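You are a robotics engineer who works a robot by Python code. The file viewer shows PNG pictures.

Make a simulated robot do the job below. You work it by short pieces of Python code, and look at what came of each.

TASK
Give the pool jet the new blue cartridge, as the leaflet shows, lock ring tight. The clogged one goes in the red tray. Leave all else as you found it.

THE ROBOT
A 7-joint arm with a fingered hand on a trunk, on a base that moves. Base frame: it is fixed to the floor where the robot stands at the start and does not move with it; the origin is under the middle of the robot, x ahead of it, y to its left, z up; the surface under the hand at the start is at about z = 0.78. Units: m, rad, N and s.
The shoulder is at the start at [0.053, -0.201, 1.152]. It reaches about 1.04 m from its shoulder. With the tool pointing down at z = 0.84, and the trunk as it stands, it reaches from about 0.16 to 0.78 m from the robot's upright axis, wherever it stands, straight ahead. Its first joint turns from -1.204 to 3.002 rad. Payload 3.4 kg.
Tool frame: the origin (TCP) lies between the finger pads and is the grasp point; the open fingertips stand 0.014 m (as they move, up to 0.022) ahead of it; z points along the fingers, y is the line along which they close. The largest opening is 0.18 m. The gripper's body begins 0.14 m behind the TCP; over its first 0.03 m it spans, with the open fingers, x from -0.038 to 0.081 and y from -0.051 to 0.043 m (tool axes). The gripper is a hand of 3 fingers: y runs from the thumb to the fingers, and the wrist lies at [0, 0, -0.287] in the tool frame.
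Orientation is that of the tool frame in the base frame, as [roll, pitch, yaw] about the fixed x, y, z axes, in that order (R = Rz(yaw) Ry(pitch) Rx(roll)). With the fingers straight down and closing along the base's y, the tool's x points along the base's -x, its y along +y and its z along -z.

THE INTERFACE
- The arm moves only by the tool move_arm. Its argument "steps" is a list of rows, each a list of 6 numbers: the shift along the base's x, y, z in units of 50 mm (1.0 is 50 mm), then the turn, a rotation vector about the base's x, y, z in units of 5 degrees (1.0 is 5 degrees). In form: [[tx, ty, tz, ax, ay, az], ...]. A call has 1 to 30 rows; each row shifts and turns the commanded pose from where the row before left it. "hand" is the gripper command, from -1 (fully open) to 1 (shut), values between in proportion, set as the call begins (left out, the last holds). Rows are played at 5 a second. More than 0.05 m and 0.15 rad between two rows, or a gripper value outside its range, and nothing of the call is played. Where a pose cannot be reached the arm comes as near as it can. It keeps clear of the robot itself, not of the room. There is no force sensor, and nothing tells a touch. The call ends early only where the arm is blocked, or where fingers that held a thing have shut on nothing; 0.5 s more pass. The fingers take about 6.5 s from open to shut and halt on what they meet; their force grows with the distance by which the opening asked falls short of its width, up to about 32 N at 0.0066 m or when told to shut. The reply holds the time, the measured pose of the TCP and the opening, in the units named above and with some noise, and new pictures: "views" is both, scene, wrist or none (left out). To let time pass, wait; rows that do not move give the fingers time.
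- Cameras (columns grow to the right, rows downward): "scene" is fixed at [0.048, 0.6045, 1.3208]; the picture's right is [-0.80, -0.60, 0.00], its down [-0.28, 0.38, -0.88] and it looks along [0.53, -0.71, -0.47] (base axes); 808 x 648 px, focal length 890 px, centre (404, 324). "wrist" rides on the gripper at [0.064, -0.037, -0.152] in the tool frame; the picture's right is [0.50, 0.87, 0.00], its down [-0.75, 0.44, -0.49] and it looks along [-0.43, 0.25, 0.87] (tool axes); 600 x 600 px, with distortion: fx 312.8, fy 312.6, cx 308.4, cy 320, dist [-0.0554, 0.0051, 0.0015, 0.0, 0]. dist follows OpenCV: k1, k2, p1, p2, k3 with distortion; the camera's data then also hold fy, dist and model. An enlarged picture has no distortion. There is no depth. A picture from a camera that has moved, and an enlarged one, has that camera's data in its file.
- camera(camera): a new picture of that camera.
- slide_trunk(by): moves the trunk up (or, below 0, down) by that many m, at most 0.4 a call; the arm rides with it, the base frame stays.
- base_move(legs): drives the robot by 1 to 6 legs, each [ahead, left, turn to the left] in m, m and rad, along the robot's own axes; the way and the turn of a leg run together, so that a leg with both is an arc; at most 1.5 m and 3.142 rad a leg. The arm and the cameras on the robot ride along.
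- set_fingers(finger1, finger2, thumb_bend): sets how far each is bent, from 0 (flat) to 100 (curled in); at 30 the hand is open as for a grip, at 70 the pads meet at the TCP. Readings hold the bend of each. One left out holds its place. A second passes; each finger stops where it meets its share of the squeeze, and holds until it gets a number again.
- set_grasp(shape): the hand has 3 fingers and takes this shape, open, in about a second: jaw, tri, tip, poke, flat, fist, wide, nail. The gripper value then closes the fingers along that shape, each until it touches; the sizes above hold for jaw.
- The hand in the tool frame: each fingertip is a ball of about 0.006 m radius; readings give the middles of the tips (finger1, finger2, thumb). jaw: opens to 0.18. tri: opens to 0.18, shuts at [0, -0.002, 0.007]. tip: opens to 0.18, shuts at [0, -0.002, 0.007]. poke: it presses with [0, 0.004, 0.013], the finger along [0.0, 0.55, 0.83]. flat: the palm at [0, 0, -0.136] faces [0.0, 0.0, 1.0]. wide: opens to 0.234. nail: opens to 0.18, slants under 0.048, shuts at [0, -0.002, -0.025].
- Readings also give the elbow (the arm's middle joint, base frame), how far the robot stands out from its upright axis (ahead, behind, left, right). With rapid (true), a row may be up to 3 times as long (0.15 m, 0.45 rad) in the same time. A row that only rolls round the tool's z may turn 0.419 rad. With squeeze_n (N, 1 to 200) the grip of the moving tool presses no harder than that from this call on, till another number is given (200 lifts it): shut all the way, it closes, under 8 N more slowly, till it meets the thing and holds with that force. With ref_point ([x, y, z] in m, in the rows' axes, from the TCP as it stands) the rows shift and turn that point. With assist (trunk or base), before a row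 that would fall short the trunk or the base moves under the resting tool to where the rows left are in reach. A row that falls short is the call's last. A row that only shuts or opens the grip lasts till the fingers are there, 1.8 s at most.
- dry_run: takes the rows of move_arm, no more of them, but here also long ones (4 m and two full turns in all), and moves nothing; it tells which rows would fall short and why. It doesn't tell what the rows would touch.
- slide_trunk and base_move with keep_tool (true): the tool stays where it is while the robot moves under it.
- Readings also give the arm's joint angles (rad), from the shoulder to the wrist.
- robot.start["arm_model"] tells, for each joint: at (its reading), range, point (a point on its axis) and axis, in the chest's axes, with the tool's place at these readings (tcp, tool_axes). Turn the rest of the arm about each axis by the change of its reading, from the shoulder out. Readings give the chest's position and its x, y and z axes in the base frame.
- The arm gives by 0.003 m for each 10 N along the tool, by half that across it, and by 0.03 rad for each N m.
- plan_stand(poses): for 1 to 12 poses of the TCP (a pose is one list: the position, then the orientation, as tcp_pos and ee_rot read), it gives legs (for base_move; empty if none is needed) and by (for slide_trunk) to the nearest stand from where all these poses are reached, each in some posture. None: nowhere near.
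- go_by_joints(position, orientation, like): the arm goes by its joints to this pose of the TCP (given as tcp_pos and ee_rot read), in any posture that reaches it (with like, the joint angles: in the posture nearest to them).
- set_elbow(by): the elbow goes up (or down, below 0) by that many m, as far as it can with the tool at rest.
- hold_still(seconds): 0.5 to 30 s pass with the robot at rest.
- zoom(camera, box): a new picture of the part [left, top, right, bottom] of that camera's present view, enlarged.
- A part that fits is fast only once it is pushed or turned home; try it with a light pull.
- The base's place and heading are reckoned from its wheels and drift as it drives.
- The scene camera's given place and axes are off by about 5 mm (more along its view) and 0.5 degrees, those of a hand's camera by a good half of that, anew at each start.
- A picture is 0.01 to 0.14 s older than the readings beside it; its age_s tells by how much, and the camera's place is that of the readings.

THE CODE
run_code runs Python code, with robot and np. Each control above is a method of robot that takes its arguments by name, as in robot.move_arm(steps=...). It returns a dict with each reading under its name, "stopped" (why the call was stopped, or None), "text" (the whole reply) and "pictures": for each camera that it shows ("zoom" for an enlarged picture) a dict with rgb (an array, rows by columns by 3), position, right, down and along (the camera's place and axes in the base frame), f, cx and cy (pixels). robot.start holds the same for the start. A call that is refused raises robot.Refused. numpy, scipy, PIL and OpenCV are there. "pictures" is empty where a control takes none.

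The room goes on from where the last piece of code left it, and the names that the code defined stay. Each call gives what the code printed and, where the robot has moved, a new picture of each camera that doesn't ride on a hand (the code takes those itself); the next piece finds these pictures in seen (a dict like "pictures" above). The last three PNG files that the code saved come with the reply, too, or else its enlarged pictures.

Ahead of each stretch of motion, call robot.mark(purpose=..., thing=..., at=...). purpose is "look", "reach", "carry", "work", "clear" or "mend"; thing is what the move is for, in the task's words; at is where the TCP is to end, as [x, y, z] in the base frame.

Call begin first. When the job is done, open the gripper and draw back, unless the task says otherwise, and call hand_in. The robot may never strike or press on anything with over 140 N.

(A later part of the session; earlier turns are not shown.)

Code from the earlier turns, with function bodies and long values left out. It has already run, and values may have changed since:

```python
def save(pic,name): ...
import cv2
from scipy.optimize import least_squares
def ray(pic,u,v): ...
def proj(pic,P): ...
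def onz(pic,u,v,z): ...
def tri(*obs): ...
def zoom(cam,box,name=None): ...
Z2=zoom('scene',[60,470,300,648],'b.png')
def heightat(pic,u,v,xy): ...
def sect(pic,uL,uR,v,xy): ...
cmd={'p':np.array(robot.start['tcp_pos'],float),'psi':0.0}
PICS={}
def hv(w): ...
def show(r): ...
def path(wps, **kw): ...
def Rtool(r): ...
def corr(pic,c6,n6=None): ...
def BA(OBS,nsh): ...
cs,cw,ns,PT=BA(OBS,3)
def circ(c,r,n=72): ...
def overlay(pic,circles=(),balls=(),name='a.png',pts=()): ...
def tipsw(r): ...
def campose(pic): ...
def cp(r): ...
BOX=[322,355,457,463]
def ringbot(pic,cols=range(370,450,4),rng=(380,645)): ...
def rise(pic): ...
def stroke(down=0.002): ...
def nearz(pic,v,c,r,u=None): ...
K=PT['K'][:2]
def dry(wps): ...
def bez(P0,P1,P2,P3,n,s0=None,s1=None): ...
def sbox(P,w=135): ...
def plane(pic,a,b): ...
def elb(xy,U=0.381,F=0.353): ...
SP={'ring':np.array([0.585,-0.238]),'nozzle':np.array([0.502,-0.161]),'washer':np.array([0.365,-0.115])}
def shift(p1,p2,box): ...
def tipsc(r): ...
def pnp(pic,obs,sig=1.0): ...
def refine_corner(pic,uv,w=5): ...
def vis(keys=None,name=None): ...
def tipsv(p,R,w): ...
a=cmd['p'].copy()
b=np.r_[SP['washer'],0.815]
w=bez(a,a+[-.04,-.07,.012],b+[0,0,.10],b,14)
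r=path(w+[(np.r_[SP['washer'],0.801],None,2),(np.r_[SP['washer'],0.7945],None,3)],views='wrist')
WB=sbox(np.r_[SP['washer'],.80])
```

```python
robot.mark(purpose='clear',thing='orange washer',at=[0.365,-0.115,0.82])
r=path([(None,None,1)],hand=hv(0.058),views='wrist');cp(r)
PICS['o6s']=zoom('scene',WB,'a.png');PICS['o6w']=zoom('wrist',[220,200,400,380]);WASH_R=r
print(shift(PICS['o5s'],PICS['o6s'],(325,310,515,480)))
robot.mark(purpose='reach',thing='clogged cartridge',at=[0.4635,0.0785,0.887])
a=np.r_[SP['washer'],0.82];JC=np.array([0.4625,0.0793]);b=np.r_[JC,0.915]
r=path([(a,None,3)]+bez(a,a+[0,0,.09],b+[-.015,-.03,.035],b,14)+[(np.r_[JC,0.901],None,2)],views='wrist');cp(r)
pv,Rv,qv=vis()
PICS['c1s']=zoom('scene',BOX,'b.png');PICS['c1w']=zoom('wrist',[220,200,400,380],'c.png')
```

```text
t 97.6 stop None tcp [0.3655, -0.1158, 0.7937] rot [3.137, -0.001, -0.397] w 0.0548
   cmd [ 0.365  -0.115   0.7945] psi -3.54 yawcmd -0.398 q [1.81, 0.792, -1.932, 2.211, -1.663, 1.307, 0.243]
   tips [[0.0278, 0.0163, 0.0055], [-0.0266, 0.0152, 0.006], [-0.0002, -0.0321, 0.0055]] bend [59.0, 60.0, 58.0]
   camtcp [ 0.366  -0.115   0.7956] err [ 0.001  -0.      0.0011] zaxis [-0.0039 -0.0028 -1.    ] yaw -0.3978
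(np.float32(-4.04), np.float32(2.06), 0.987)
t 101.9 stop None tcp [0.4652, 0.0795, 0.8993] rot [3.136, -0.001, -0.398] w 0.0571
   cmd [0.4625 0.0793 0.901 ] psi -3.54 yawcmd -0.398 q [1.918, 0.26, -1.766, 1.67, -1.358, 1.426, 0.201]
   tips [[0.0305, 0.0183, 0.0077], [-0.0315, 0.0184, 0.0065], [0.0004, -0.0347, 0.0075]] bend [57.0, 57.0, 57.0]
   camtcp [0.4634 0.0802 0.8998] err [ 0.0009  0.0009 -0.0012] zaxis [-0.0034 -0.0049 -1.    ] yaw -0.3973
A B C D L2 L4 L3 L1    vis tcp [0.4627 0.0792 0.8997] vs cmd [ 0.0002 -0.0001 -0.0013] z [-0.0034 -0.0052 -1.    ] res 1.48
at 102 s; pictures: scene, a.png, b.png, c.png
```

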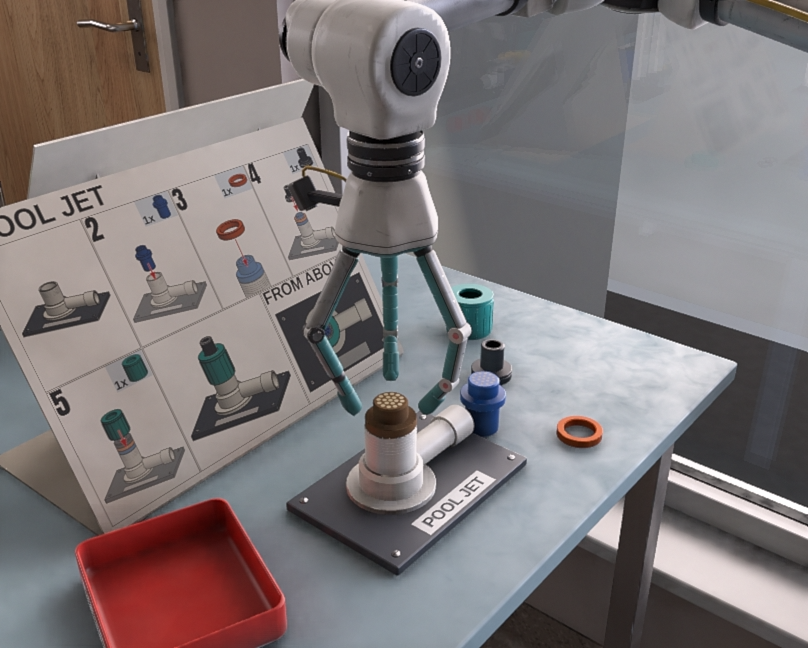

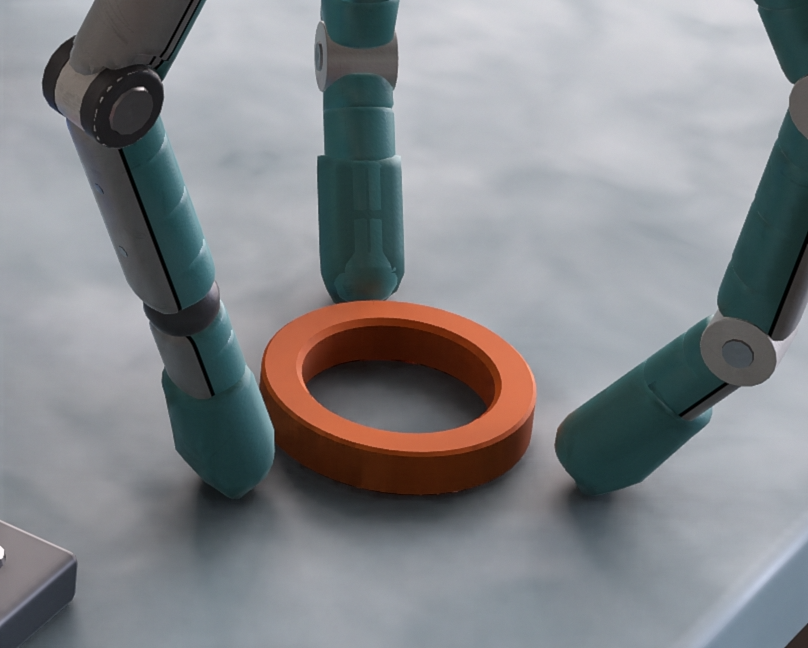

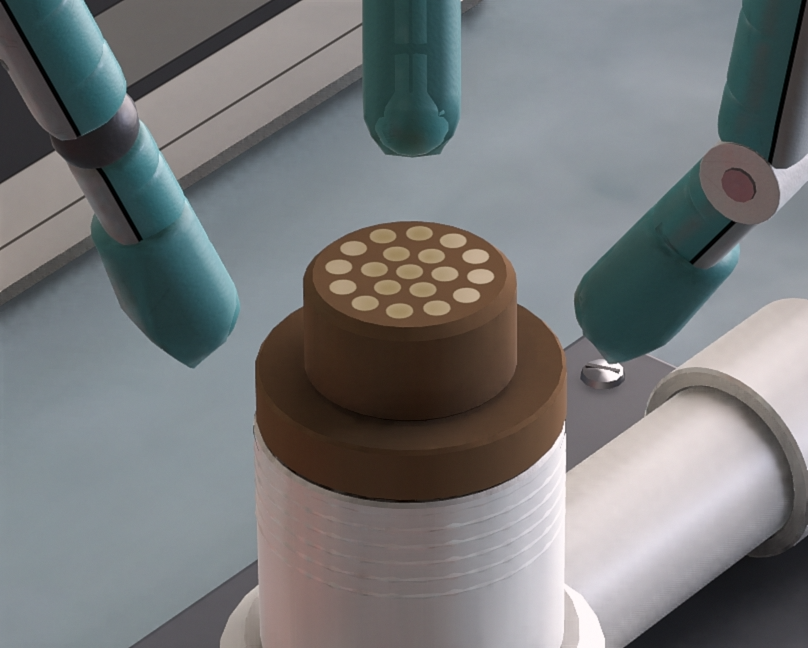

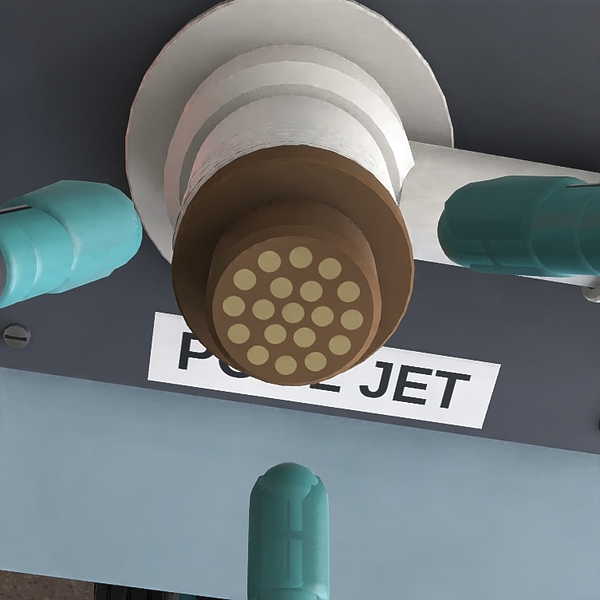

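```python
r=path([(cmd['p']+[.0002,-.0005,-.0135],None,3)],hand=hv(0.042),views='wrist');cp(r)
r=path([(None,None,1)],hand=1.0,squeeze_n=14,views='wrist');cp(r)
pv,Rv,qv=vis();CART_V=pv.copy();CART_CMD=cmd['p'].copy()
PICS['c2s']=zoom('scene',BOX,'a.png');PICS['c2w']=zoom('wrist',[220,200,400,380])
assert 0.024<r['gripper_width']<0.034
robot.mark(purpose='carry',thing='clogged cartridge',at=[0.508,0.288,0.845])
r=path([(cmd['p']+[0,0,.008],None,2),(cmd['p']+[0,0,.052],None,7)],views='wrist');cp(r)
PICS['c3s']=zoom('scene',[295,320,485,472],'b.png');PICS['c3w']=zoom('wrist',[220,200,400,380]);PICS['c3wf']=r['pictures']['wrist'];save(PICS['c3wf'],'c.png')
```

```text
t 102.9 stop None tcp [0.4639, 0.0775, 0.8858] rot [3.137, -0.001, -0.398] w 0.0409
   cmd [0.4627 0.0788 0.8875] psi -3.54 yawcmd -0.398 q [1.901, 0.26, -1.778, 1.674, -1.379, 1.408, 0.204]
   tips [[0.0224, 0.0126, 0.007], [-0.0232, 0.0141, 0.0076], [0.0, -0.027, 0.0063]] bend [61.0, 61.0, 61.0]
   camtcp [0.4647 0.0784 0.8858] err [ 0.002  -0.0004 -0.0017] zaxis [-0.003  -0.0041 -1.    ] yaw -0.3983
t 104.3 stop None tcp [0.4638, 0.0775, 0.8858] rot [3.137, -0.001, -0.398] w 0.0291
   cmd [0.4627 0.0788 0.8875] psi -3.54 yawcmd -0.398 q [1.901, 0.26, -1.778, 1.674, -1.379, 1.408, 0.204]
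   tips [[0.0167, 0.0097, 0.0064], [-0.0167, 0.0108, 0.0071], [-0.0004, -0.0194, 0.0062]] bend [65.0, 64.0, 64.0]
   camtcp [0.4646 0.0784 0.8858] err [ 0.0019 -0.0004 -0.0017] zaxis [-0.0031 -0.004  -1.    ] yaw -0.3983
A C D L2 L4 L3    vis tcp [0.4631 0.0785 0.886 ] vs cmd [ 0.0004 -0.0003 -0.0015] z [-0.0034 -0.0045 -1.    ] res 1.34
t 106.6 stop None tcp [0.4619, 0.0775, 0.9386] rot [3.137, -0.001, -0.397] w 0.0291
   cmd [0.4627 0.0788 0.9395] psi -3.54 yawcmd -0.398 q [1.969, 0.271, -1.733, 1.662, -1.304, 1.47, 0.183]
   tips [[0.0167, 0.0097, 0.0064], [-0.0175, 0.0097, 0.0065], [-0.0004, -0.0194, 0.0062]] bend [65.0, 64.0, 64.0]
   camtcp [0.4631 0.0775 0.939 ] err [ 0.0004 -0.0013 -0.0005] zaxis [-0.0025 -0.0028 -1.    ] yaw -0.3983
at 107 s; pictures: scene, a.png, b.png, c.png
```

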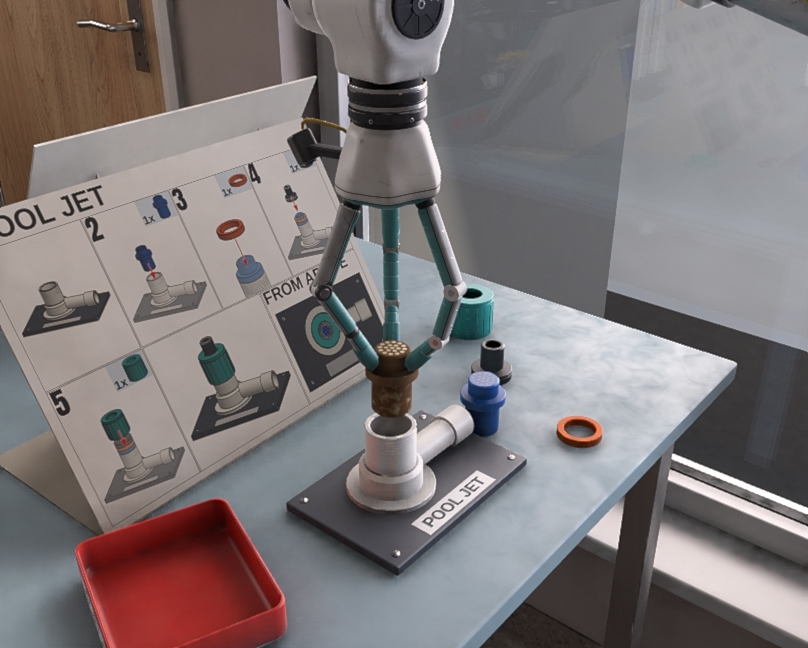

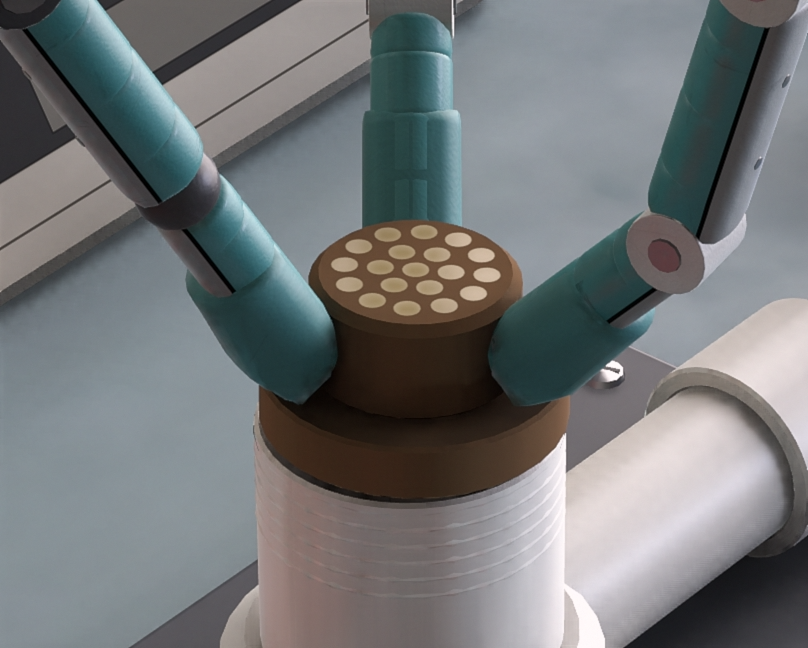

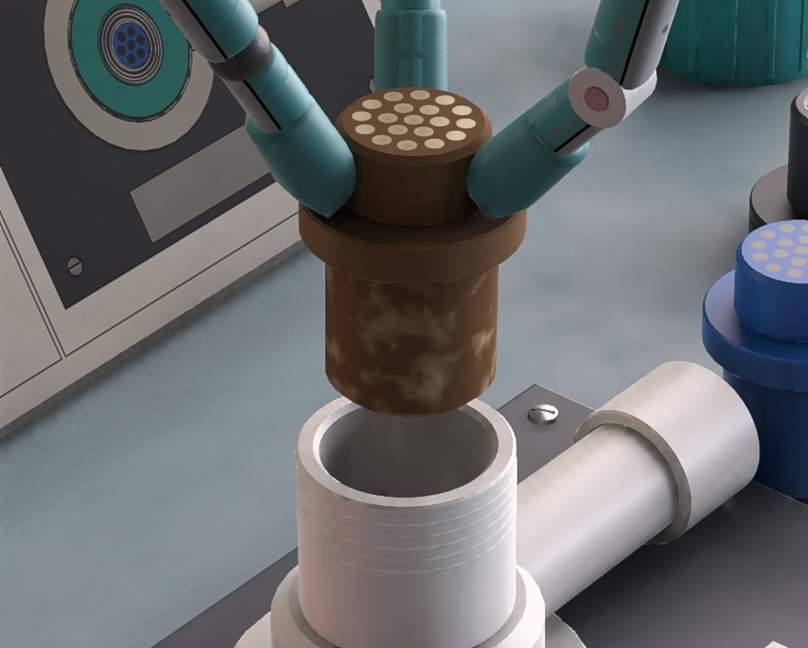

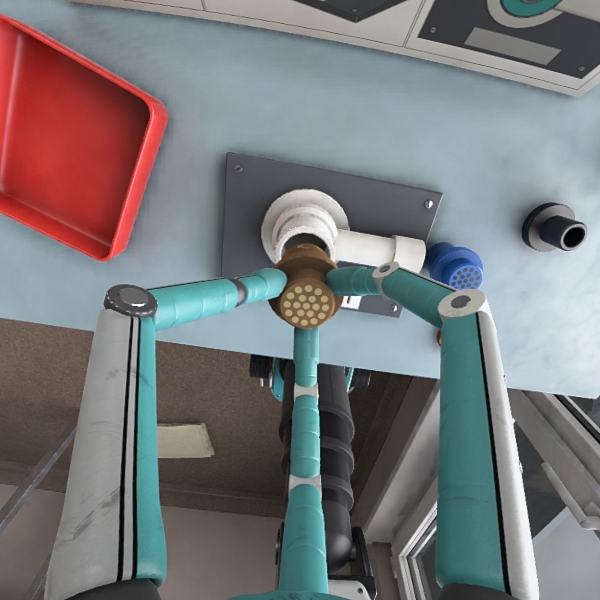

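```python
wq=corr(PICS['c3wf'],cw);sq=corr(Z2,cs)
c1=tri((wq,163,105),(sq,545,147));c2=tri((wq,112,258),(sq,752,495));print(c1,c2)
zr=(c1[0][2]+c2[0][2])/2;c3=onz(sq,56,312,zr);TR=(c2[0]+c3)[:2]/2;print(c3,TR)
assert np.linalg.norm(TR-[.508,.288])<.015
TP=TR+[-.004,-.004]
dry([([*TP,.92],-3.54),([*TP,.84],-3.54)])
a=cmd['p'].copy();b=np.r_[TP,0.865]
r=path(bez(a,a+[.015,.09,.012],b+[0,0,.08],b,12)+[(np.r_[TP,0.852],None,2),(np.r_[TP,0.8445],None,3)],views='wrist');cp(r);print(r['elbow'],r['stands out'])
TB=[100,470,300,630]
PICS['c4s']=zoom('scene',TB,'b.png');PICS['c4w']=zoom('wrist',[220,200,400,380],'c.png')
print(shift(PICS['c3w'],PICS['c4w'],(210,260,370,420)))
PICS['empty']=zoom('scene',BOX,'a.png')
```

```text
(array([0.5574, 0.2012, 0.808 ]), [0.0009, 0.0009]) (array([0.4267, 0.2595, 0.8103]), [0.0003, 0.0003])
[0.6065 0.3179 0.8092] [0.5166 0.2887]
every row is in reach
fingertips at the last pose, as now bent (base frame): [[0.525, 0.268, 0.831], [0.494, 0.281, 0.831], [0.521, 0.301, 0.832]]
t 110.4 stop None tcp [0.5153, 0.2858, 0.8445] rot [3.139, -0.003, -0.397] w 0.0281
   cmd [0.5126 0.2847 0.8445] psi -3.54 yawcmd -0.398 q [1.772, -0.311, -1.803, 0.901, -1.344, 1.424, 0.012]
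   tips [[0.0161, 0.009, 0.0069], [-0.0175, 0.0097, 0.0065], [0.0001, -0.0183, 0.0066]] bend [65.0, 64.0, 64.0]
   camtcp [0.5132 0.2864 0.8449] err [0.0006 0.0017 0.0004] zaxis [-0.0023 -0.0022 -1.    ] yaw -0.3975
[0.4094, -0.0558, 1.1802] [0.624, 0.255, 0.356, 0.275]
(np.float32(-4.4), np.float32(-0.9), 0.812)
at 110 s; pictures: scene, b.png, c.png, a.png
```

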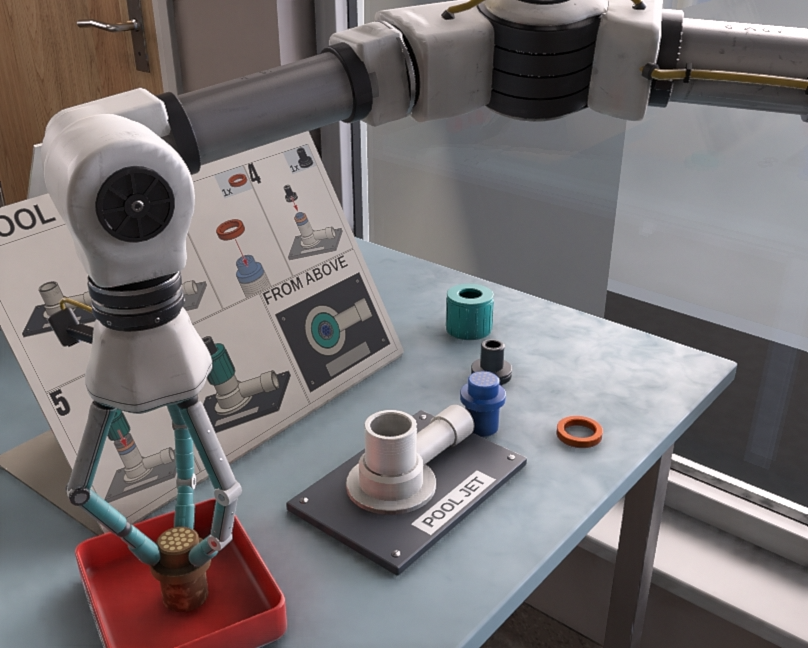

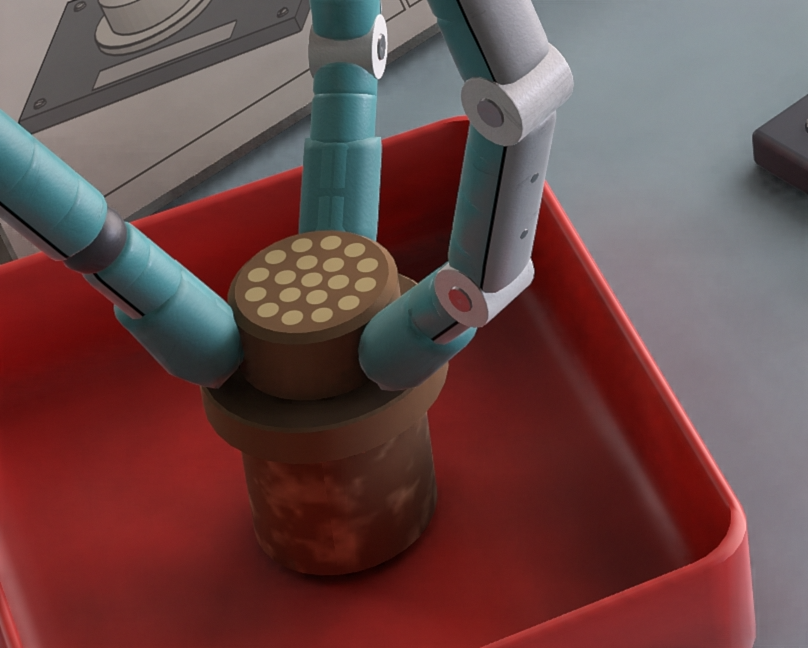

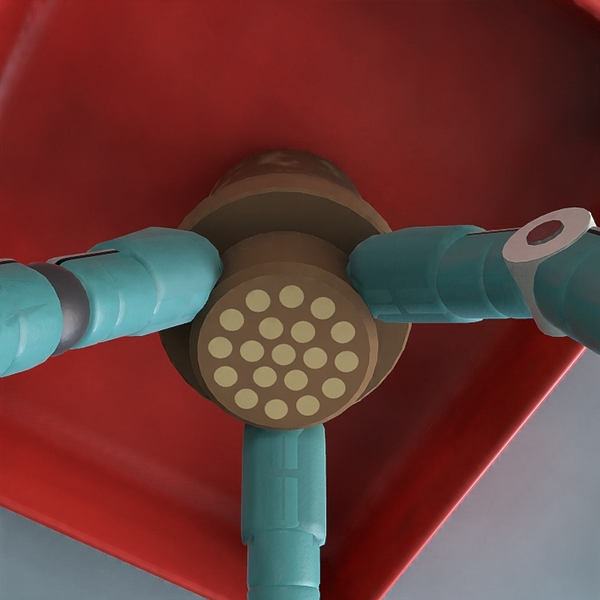

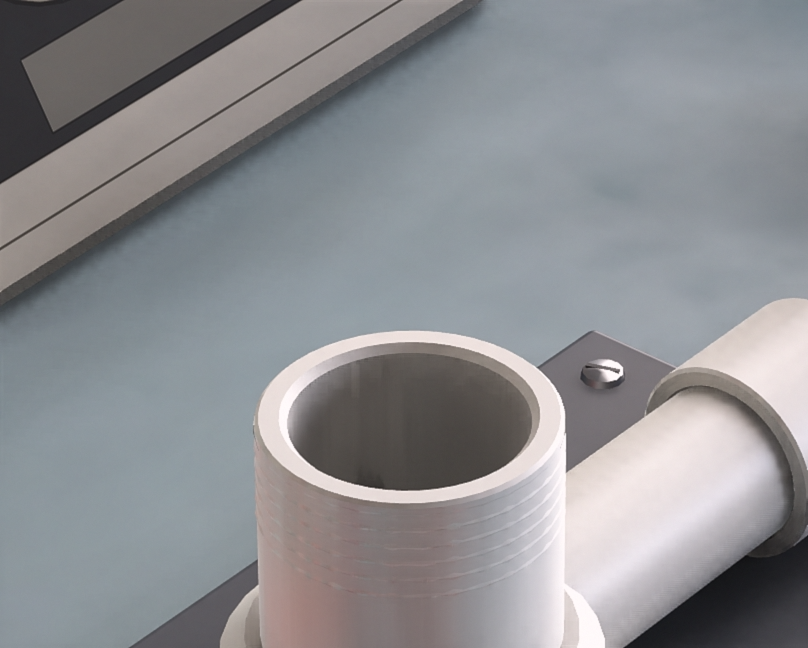

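```python
robot.mark(purpose='clear',thing='clogged cartridge',at=[*map(float,TP),0.87])
r=path([(None,None,1)],hand=hv(0.05),views='wrist');cp(r)
robot.mark(purpose='reach',thing='new blue cartridge',at=[0.4538,-0.0639,0.842])
a=np.r_[TP,0.868];KC=K+[-.0003,0.0003];b=np.r_[KC,0.870]
w=bez(a,a+[0,0,.06],b+[0,.03,.06],b,17)
print([P.round(3).tolist() for P,_,_ in w if abs(P[1]-.078)<.08])
r=path([(a,None,2)]+w+[(np.r_[KC,0.857],None,2)],views='wrist');cp(r)
KB=sbox(np.r_[K,.825])
PICS['k1s']=zoom('scene',KB,'b.png');PICS['k1w']=zoom('wrist',[220,200,400,380],'c.png')
```

```text
t 112.2 stop None tcp [0.5145, 0.2842, 0.8435] rot [3.139, -0.003, -0.397] w 0.0498
   cmd [0.5126 0.2847 0.8445] psi -3.54 yawcmd -0.398 q [1.772, -0.309, -1.803, 0.902, -1.346, 1.422, 0.012]
   tips [[0.0263, 0.0156, 0.0064], [-0.0266, 0.0167, 0.007], [-0.0007, -0.0312, 0.0074]] bend [59.0, 59.0, 59.0]
   camtcp [0.5145 0.2855 0.8448] err [0.0019 0.0008 0.0003] zaxis [-0.0018 -0.0021 -1.    ] yaw -0.3973
[[0.486, 0.136, 0.914], [0.48, 0.107, 0.914], [0.475, 0.078, 0.913], [0.47, 0.049, 0.911], [0.466, 0.022, 0.907]]
t 117.3 stop None tcp [0.4546, -0.0647, 0.8555] rot [-3.142, -0.002, -0.398] w 0.0498
   cmd [ 0.4535 -0.0636  0.857 ] psi -3.54 yawcmd -0.398 q [1.885, 0.632, -1.843, 1.925, -1.471, 1.377, 0.089]
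   tips [[0.0263, 0.0156, 0.0064], [-0.0266, 0.0167, 0.007], [-0.0007, -0.0312, 0.0074]] bend [59.0, 59.0, 59.0]
   camtcp [ 0.4546 -0.0634  0.8571] err [0.0011 0.0002 0.0001] zaxis [-0.0025 -0.0001 -1.    ] yaw -0.3984
at 117 s; pictures: scene, b.png, c.png
```

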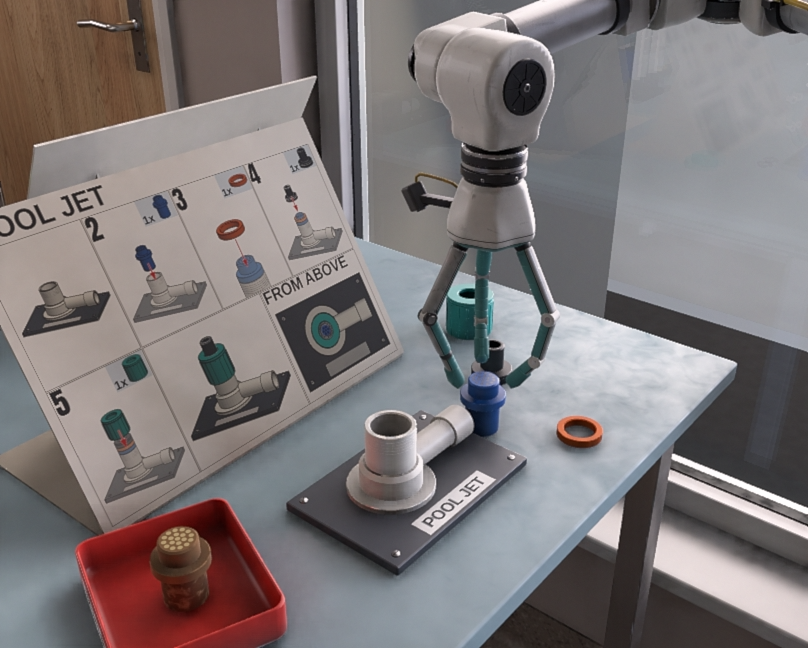

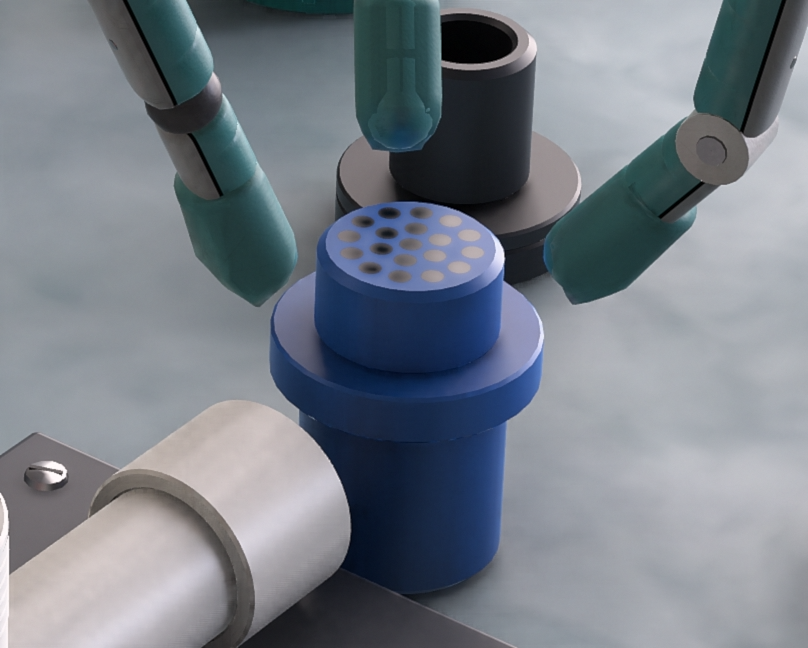

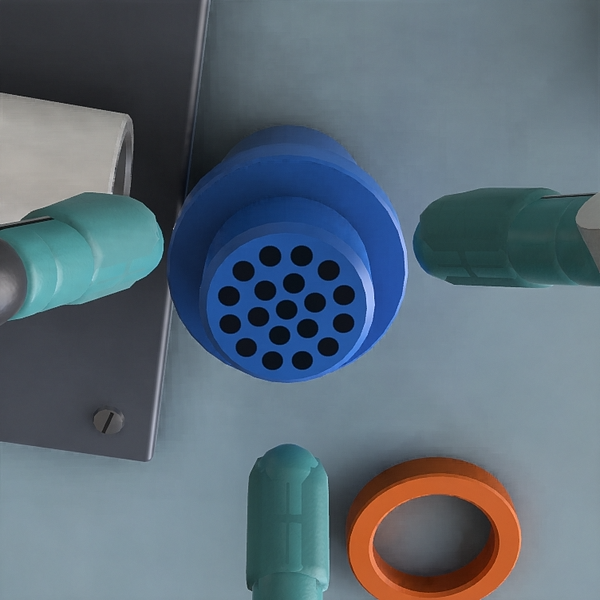

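```python
def intool(pic,u,v,zt):
    # point on the ray at tool z = zt, in the tool frame
    p,R=campose(pic);o,d=ray(corr(pic,cw),u,v);o=R.T@(o-p);d=R.T@d;return o+d*(zt-o[2])/d[2]
print('held old cartridge top',intool(PICS['c3w'],288.4,355.5,0.0005))
print('held washer top',intool(PICS['o4w'],293,328,0.004))
print('held nozzle top',intool(PICS['n4w'],290,371,-0.0085))
print('held ring top',intool(PICS['h1w'],298,320,-0.0135))
t=intool(PICS['k1w'],286.5,309,0.0155);p,R=campose(PICS['k1w']);print(t,R@t)
print('old, same kind of view',intool(PICS['c1w'],292,312,0.0143))
print(onz(corr(PICS['k1w'],cw),108,421,PT['A'][2])-PT['A'], onz(corr(PICS['k1w'],cw),286.5,309,PT['K'][2])-PT['K'])
```

```text
held old cartridge top [-0.0006  0.0011  0.0005]
held washer top [0.0027 0.0001 0.004 ]
held nozzle top [ 0.0011  0.0005 -0.0085]
held ring top [ 0.0009  0.002  -0.0135]
[ 0.0007 -0.0001  0.0155] [ 0.0007 -0.0001 -0.0155]
old, same kind of view [0.0011 0.0007 0.0143]
[0.0012 0.0007 0.    ] [0.0011 0.0003 0.    ]
at 117 s; pictures: none, as the robot has not moved
```

```python
r=path([(cmd['p']+[.0002,-.0003,-.0142],None,3)],hand=hv(0.041),views='wrist');cp(r)
r=path([(None,None,1)],hand=1.0,squeeze_n=14,views='wrist');cp(r)
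PICS['k2s']=zoom('scene',KB,'a.png');PICS['k2w']=zoom('wrist',[220,200,400,380]);KG=cmd['p'].copy()
assert 0.024<r['gripper_width']<0.034
robot.mark(purpose='carry',thing='new blue cartridge',at=[0.4635,0.0785,0.886])
a=cmd['p']+[0,0,0.06];b=np.r_[0.4628,0.0795,0.938]
w=bez(a,a+[0,0,.055],b+[0,-.02,.025],b,11)
print([P.round(3).tolist() for P,_,_ in w])
r=path([(cmd['p']+[0,0,.008],None,1),(a,None,4)]+w+[(b-[0,0,.007],None,2)],views='wrist');cp(r)
pv,Rv,qv=vis()
PICS['k3s']=zoom('scene',[310,335,475,467],'b.png');PICS['k3w']=zoom('wrist',[220,180,400,360],'c.png')
```

```text
t 118.5 stop None tcp [0.4534, -0.0646, 0.8428] rot [-3.142, -0.001, -0.398] w 0.0408
   cmd [ 0.4537 -0.0639  0.8428] psi -3.54 yawcmd -0.398 q [1.878, 0.625, -1.869, 1.925, -1.487, 1.349, 0.096]
   tips [[0.0242, 0.014, 0.0073], [-0.0247, 0.0144, 0.0069], [0.0007, -0.027, 0.0078]] bend [61.0, 61.0, 61.0]
   camtcp [ 0.4536 -0.0635  0.8427] err [-0.0001  0.0003 -0.0001] zaxis [-0.001   0.0003 -1.    ] yaw -0.3982
t 119.7 stop None tcp [0.4537, -0.0648, 0.8426] rot [-3.142, -0.001, -0.398] w 0.0281
   cmd [ 0.4537 -0.0639  0.8428] psi -3.54 yawcmd -0.398 q [1.876, 0.625, -1.869, 1.925, -1.489, 1.347, 0.094]
   tips [[0.0169, 0.0096, 0.0074], [-0.017, 0.0102, 0.0067], [0.0003, -0.0167, 0.0067]] bend [64.0, 64.0, 64.0]
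   camtcp [ 0.454  -0.0638  0.8424] err [ 0.0003  0.0001 -0.0004] zaxis [-0.0006  0.0002 -1.    ] yaw -0.3982
[[0.454, -0.061, 0.917], [0.455, -0.053, 0.928], [0.455, -0.041, 0.937], [0.456, -0.026, 0.944], [0.458, -0.009, 0.949], [0.459, 0.009, 0.952], [0.46, 0.028, 0.952], [0.461, 0.045, 0.951], [0.462, 0.06, 0.949], [0.463, 0.072, 0.944], [0.463, 0.08, 0.938]]
t 123.7 stop None tcp [0.4643, 0.0783, 0.9298] rot [-3.142, -0.002, -0.4] w 0.0279
   cmd [0.4628 0.0795 0.931 ] psi -3.54 yawcmd -0.398 q [1.983, 0.264, -1.761, 1.667, -1.297, 1.44, 0.185]
   tips [[0.0169, 0.0096, 0.0074], [-0.0169, 0.0116, 0.0074], [0.0003, -0.0167, 0.0067]] bend [64.0, 64.0, 64.0]
   camtcp [0.4637 0.0804 0.9321] err [0.0009 0.0009 0.0011] zaxis [-0.0021  0.0002 -1.    ] yaw -0.3992
A C D L4 L3    vis tcp [0.4633 0.0793 0.9313] vs cmd [ 0.0005 -0.0002  0.0003] z [-0.0019 -0.0005 -1.    ] res 0.86
at 124 s; pictures: scene, a.png, b.png, c.png
```

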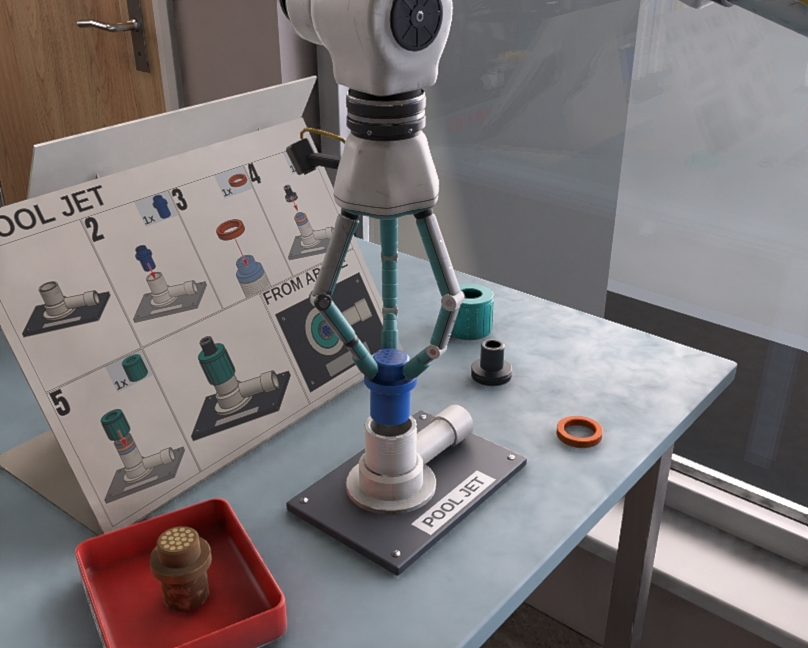

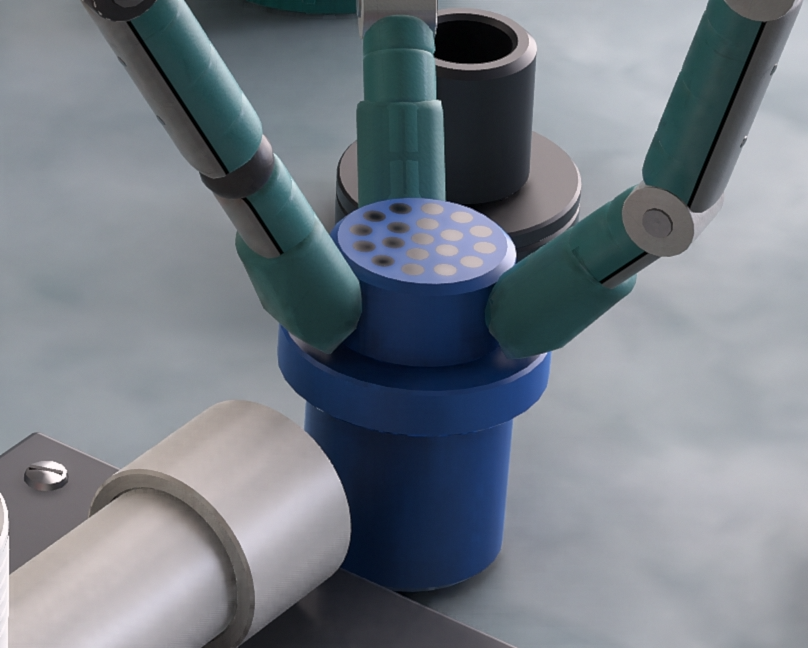

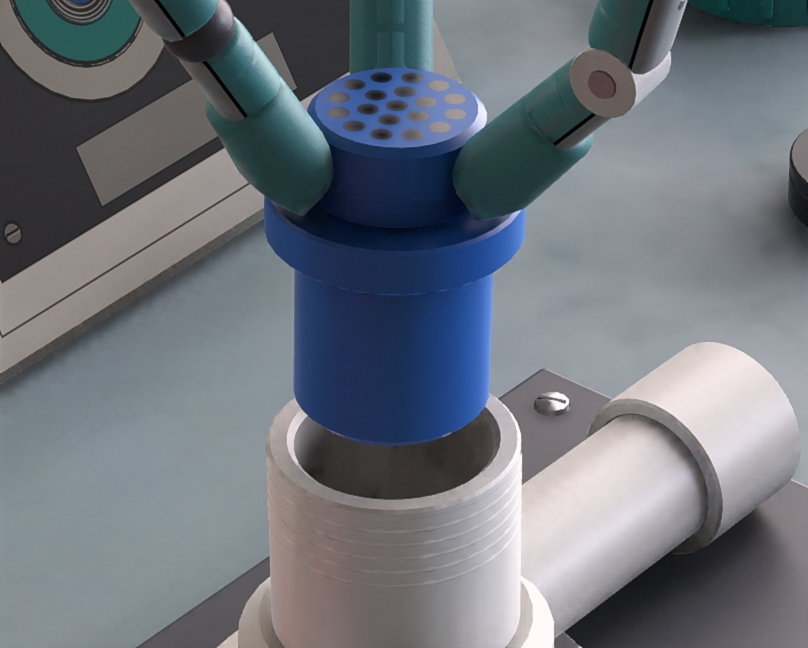

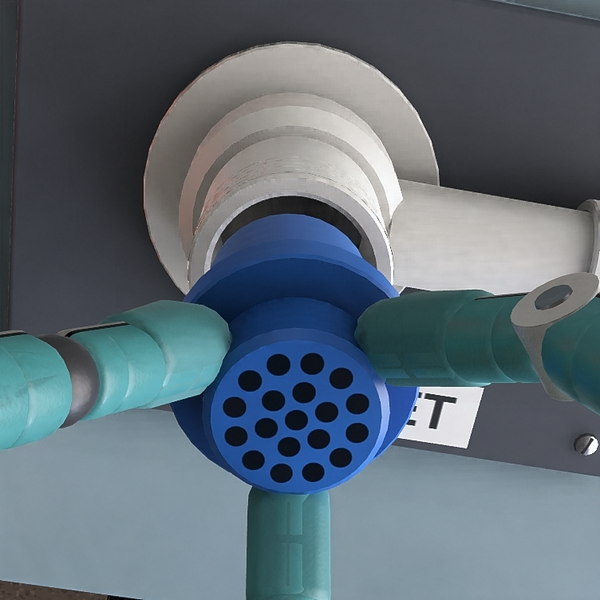

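```python
p=cmd['p'].copy()
r=path([(p+[-.0005,-.0002,-.006],None,2),(p+[-.0005,0,-.016],None,3)],views='wrist');cp(r)
z=zoom('wrist',[220,180,400,360]);s=shift(PICS['k3w'],z,(220,345,375,490));print(s)
if abs(s[0])<8 and abs(s[1])<8:
    r=path([(np.r_[p[:2]+[-.0005,.0005],0.892],None,4),(np.r_[p[:2]+[-.0005,.0005],0.8855],None,3)],views='wrist');cp(r)
pv,Rv,qv=vis()
PICS['k4s']=zoom('scene',BOX,'b.png');PICS['k4w']=zoom('wrist',[220,180,400,360],'c.png')
```

```text
t 125.3 stop None tcp [0.4643, 0.0779, 0.9135] rot [-3.142, -0.002, -0.4] w 0.0272
   cmd [0.4623 0.0795 0.915 ] psi -3.54 yawcmd -0.398 q [1.962, 0.262, -1.775, 1.674, -1.319, 1.421, 0.192]
   tips [[0.0169, 0.0096, 0.0074], [-0.0166, 0.0107, 0.0071], [-0.0004, -0.018, 0.0073]] bend [64.0, 64.0, 64.0]
   camtcp [0.4641 0.0788 0.9162] err [ 0.0018 -0.0007  0.0012] zaxis [-0.0007 -0.0014 -1.    ] yaw -0.4001
(np.float32(-1.64), np.float32(-1.46), 0.971)
t 127.0 stop None tcp [0.4628, 0.0788, 0.8858] rot [-3.142, -0.002, -0.4] w 0.0271
   cmd [0.4623 0.08   0.8855] psi -3.54 yawcmd -0.398 q [1.923, 0.258, -1.799, 1.679, -1.36, 1.386, 0.202]
   tips [[0.0169, 0.0096, 0.0074], [-0.0166, 0.0107, 0.0071], [-0.0004, -0.018, 0.0073]] bend [64.0, 64.0, 64.0]
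   camtcp [0.4635 0.0809 0.8875] err [0.0012 0.0009 0.002 ] zaxis [-0.0021 -0.0003 -1.    ] yaw -0.3991
A C D L2 L4 L3    vis tcp [0.463  0.0792 0.8866] vs cmd [ 0.0007 -0.0008  0.0011] z [-0.0018 -0.0015 -1.    ] res 1.54
at 127 s; pictures: scene, b.png, c.png
```

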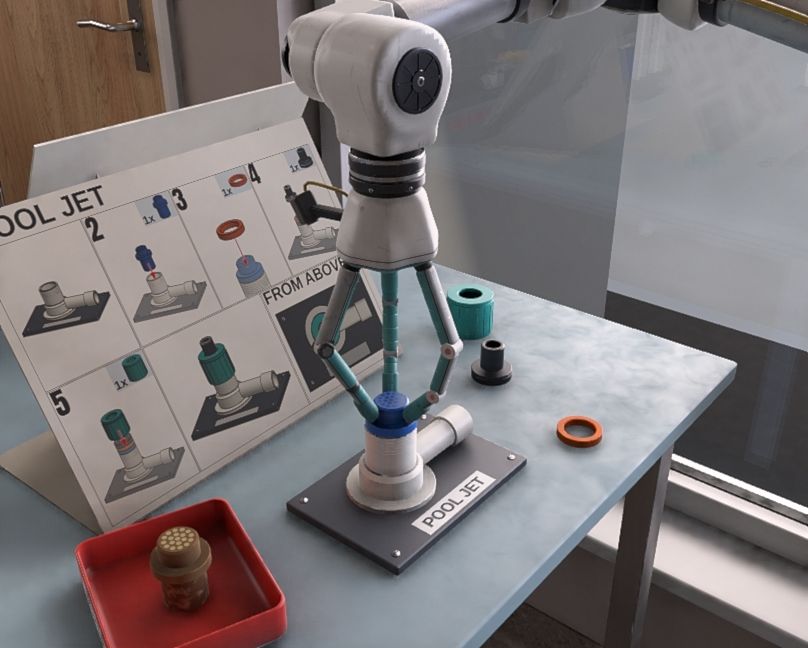

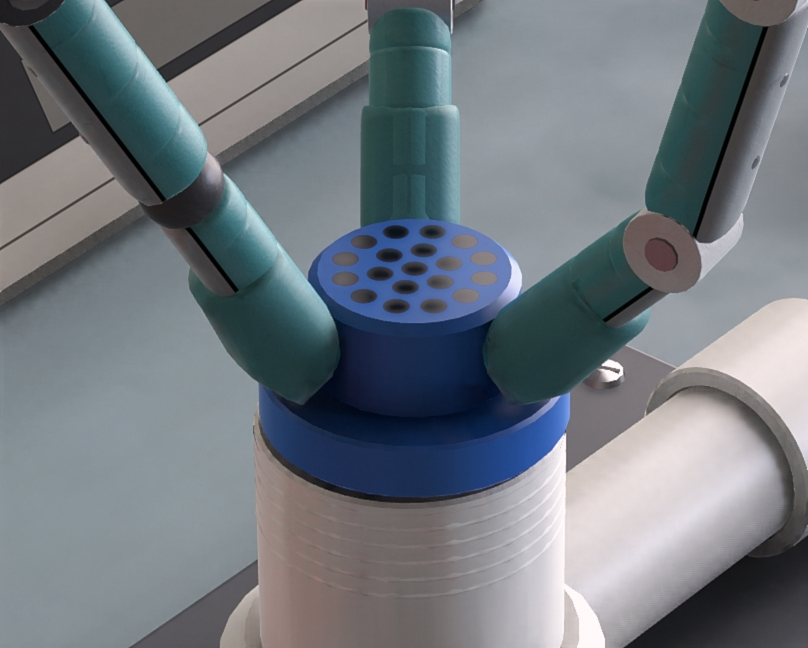

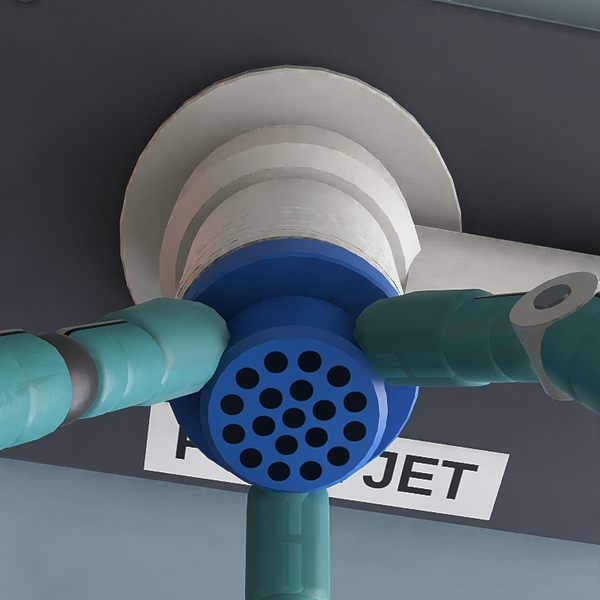

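```python
robot.mark(purpose='clear',thing='new blue cartridge',at=[0.4635,0.0785,0.91])
r=path([(None,None,1)],hand=hv(0.048),views='wrist');cp(r)
print('washer since release',shift(PICS['o6s'],zoom('scene',WB),(290,310,530,490)))
robot.mark(purpose='reach',thing='orange washer',at=[0.3655,-0.1146,0.795])
WC=SP['washer']+[.0005,.0004]
a=np.r_[cmd['p'][:2],0.908];b=np.r_[WC,0.822]
r=path([(a,None,2)]+bez(a,a+[-.015,-.03,.03],b+[0,0,.09],b,13)+[(np.r_[WC,0.811],None,2)],hand=hv(0.062),views='wrist');cp(r);print(r['elbow'])
PICS['p1s']=zoom('scene',WB,'b.png');PICS['p1w']=zoom('wrist',[220,200,400,380],'c.png');PICS['stack4']=zoom('scene',BOX,'a.png')
```

```text
t 128.2 stop None tcp [0.4625, 0.0789, 0.8859] rot [-3.142, -0.002, -0.398] w 0.0486
   cmd [0.4623 0.08   0.8855] psi -3.54 yawcmd -0.398 q [1.923, 0.258, -1.799, 1.679, -1.36, 1.386, 0.202]
   tips [[0.0261, 0.0153, 0.0073], [-0.0261, 0.0149, 0.0068], [0.0002, -0.0295, 0.0065]] bend [59.0, 59.0, 59.0]
   camtcp [0.4632 0.081  0.8875] err [0.0009 0.001  0.002 ] zaxis [-0.0023 -0.0007 -1.    ] yaw -0.3986
washer since release (np.float32(-4.68), np.float32(3.72), 0.982)
t 132.0 stop None tcp [0.3674, -0.1172, 0.8097] rot [3.14, -0.001, -0.398] w 0.0619
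   cmd [ 0.3655 -0.1146  0.811 ] psi -3.54 yawcmd -0.398 q [1.873, 0.794, -1.953, 2.22, -1.616, 1.3, 0.234]
   tips [[0.0319, 0.019, 0.0072], [-0.0323, 0.0176, 0.0071], [-0.0003, -0.0369, 0.007]] bend [56.0, 56.0, 56.0]
   camtcp [ 0.3667 -0.1172  0.8116] err [ 0.0012 -0.0026  0.0006] zaxis [-0.0001 -0.0021 -1.    ] yaw -0.3978
[0.343, -0.4532, 1.1977]
at 132 s; pictures: scene, b.png, c.png, a.png
```

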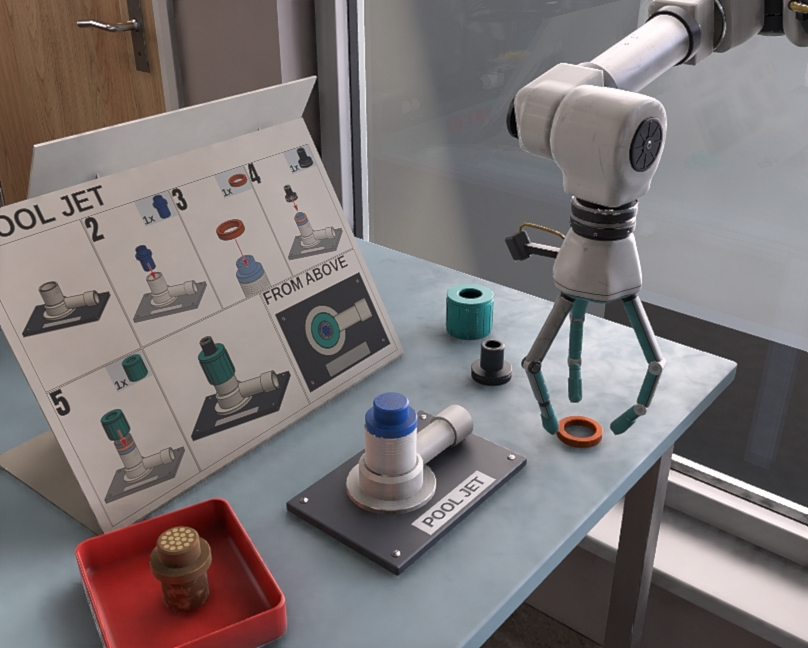

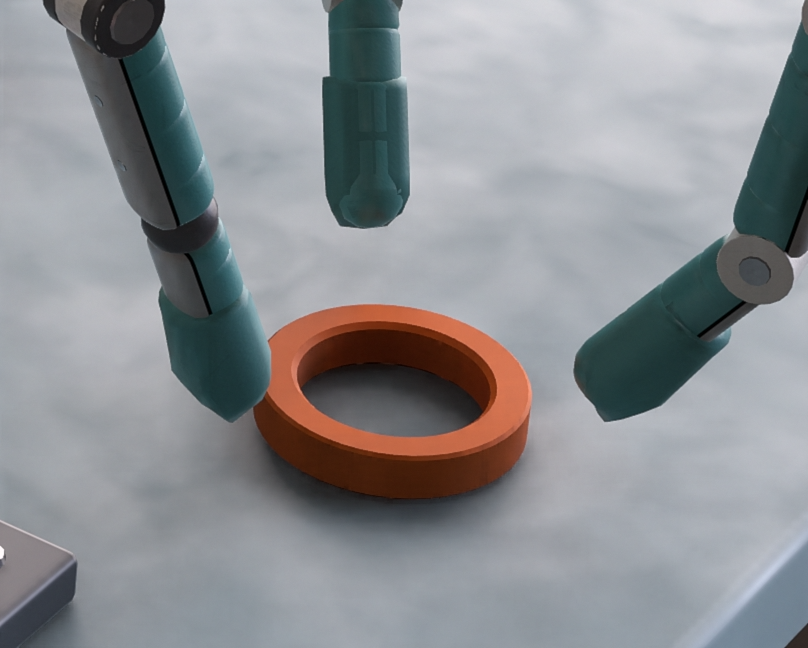

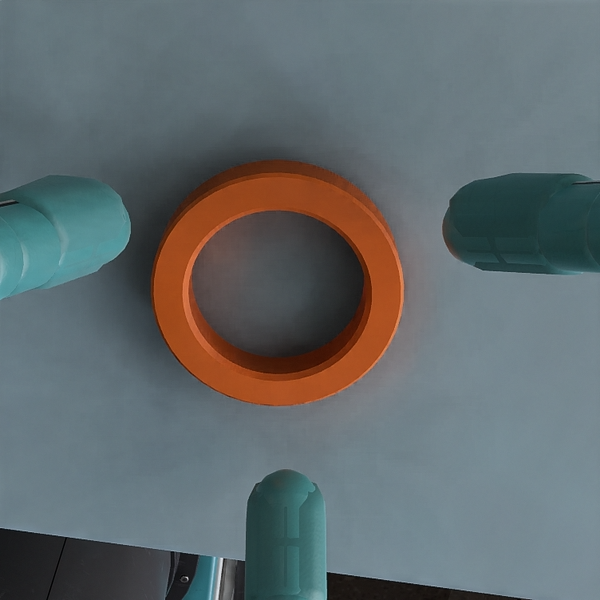

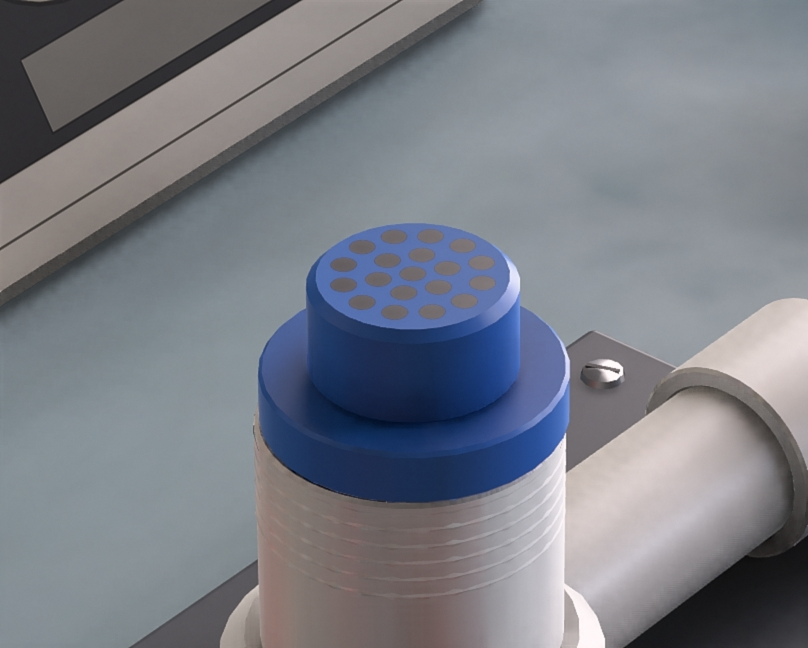

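```python
from scipy.ndimage import map_coordinates,gaussian_filter
def toolcam(pic):
    p,R=campose(pic);q=corr(pic,cw)
    q['position']=R.T@(q['position']-p)
    for k in('right','down','along'): q[k]=R.T@q[k]
    return q
def silfit(q,mask,c0,cyls,fitz=True,excl=None,name=None):
    # fit a stack of coaxial circles [(dz,r)] (convex hull outline) to the mask's outline
    cnt=max(cv2.findContours(mask.astype(np.uint8),cv2.RETR_EXTERNAL,cv2.CHAIN_APPROX_NONE)[0],key=cv2.contourArea)[:,0].astype(float)
    if excl is not None: cnt=cnt[~cv2.dilate(excl.astype(np.uint8),np.ones((9,9)))[cnt[:,1].astype(int),cnt[:,0].astype(int)].astype(bool)]
    ang=np.linspace(0,2*np.pi,120,endpoint=False);N=np.c_[np.cos(ang),np.sin(ang)]
    def model(c): return np.vstack([circ(c+[0,0,dz],r,120) for dz,r in cyls])
    def res(x):
        c=np.r_[x[:2],x[2] if fitz else c0[2]];h=(proj(q,model(c))@N.T).max(0)
        return (cnt@N.T-h).max(1)+.5
    s=least_squares(res,np.array(c0,float),loss='soft_l1',x_scale=1e-3);c=np.r_[s.x[:2],s.x[2] if fitz else c0[2]]
    if name: overlay(q,pts=[model(c)],name=name)
    return c,np.abs(s.fun).mean().round(2)
def orange(p):
    i=p['rgb'].astype(float);return (i[...,0]>1.6*i[...,2]+5)&(i[...,0]>1.4*i[...,1])
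def teal(p):
    i=p['rgb'].astype(float);return (i[...,1]>1.45*i[...,0]+4)&(i[...,1]>0.85*i[...,2])
WCY=[(0.0007,.0234),(0.0090,.0234),(0,.0227)]
for k in['o4w','o5w','o6w','p1w']:
    p=PICS[k];print(k,silfit(toolcam(p),orange(p),[0,0,.005],WCY,excl=teal(p)))
```

```text
o4w (array([0.0008, 0.0008, 0.0059]), np.float64(1.91))
o5w (array([0.0006, 0.001 , 0.0061]), np.float64(1.79))
o6w (array([0.001 , 0.0007, 0.0059]), np.float64(0.44))
p1w (array([-0.0007, -0.0015,  0.0218]), np.float64(0.36))
at 132 s; pictures: none, as the robot has not moved
```

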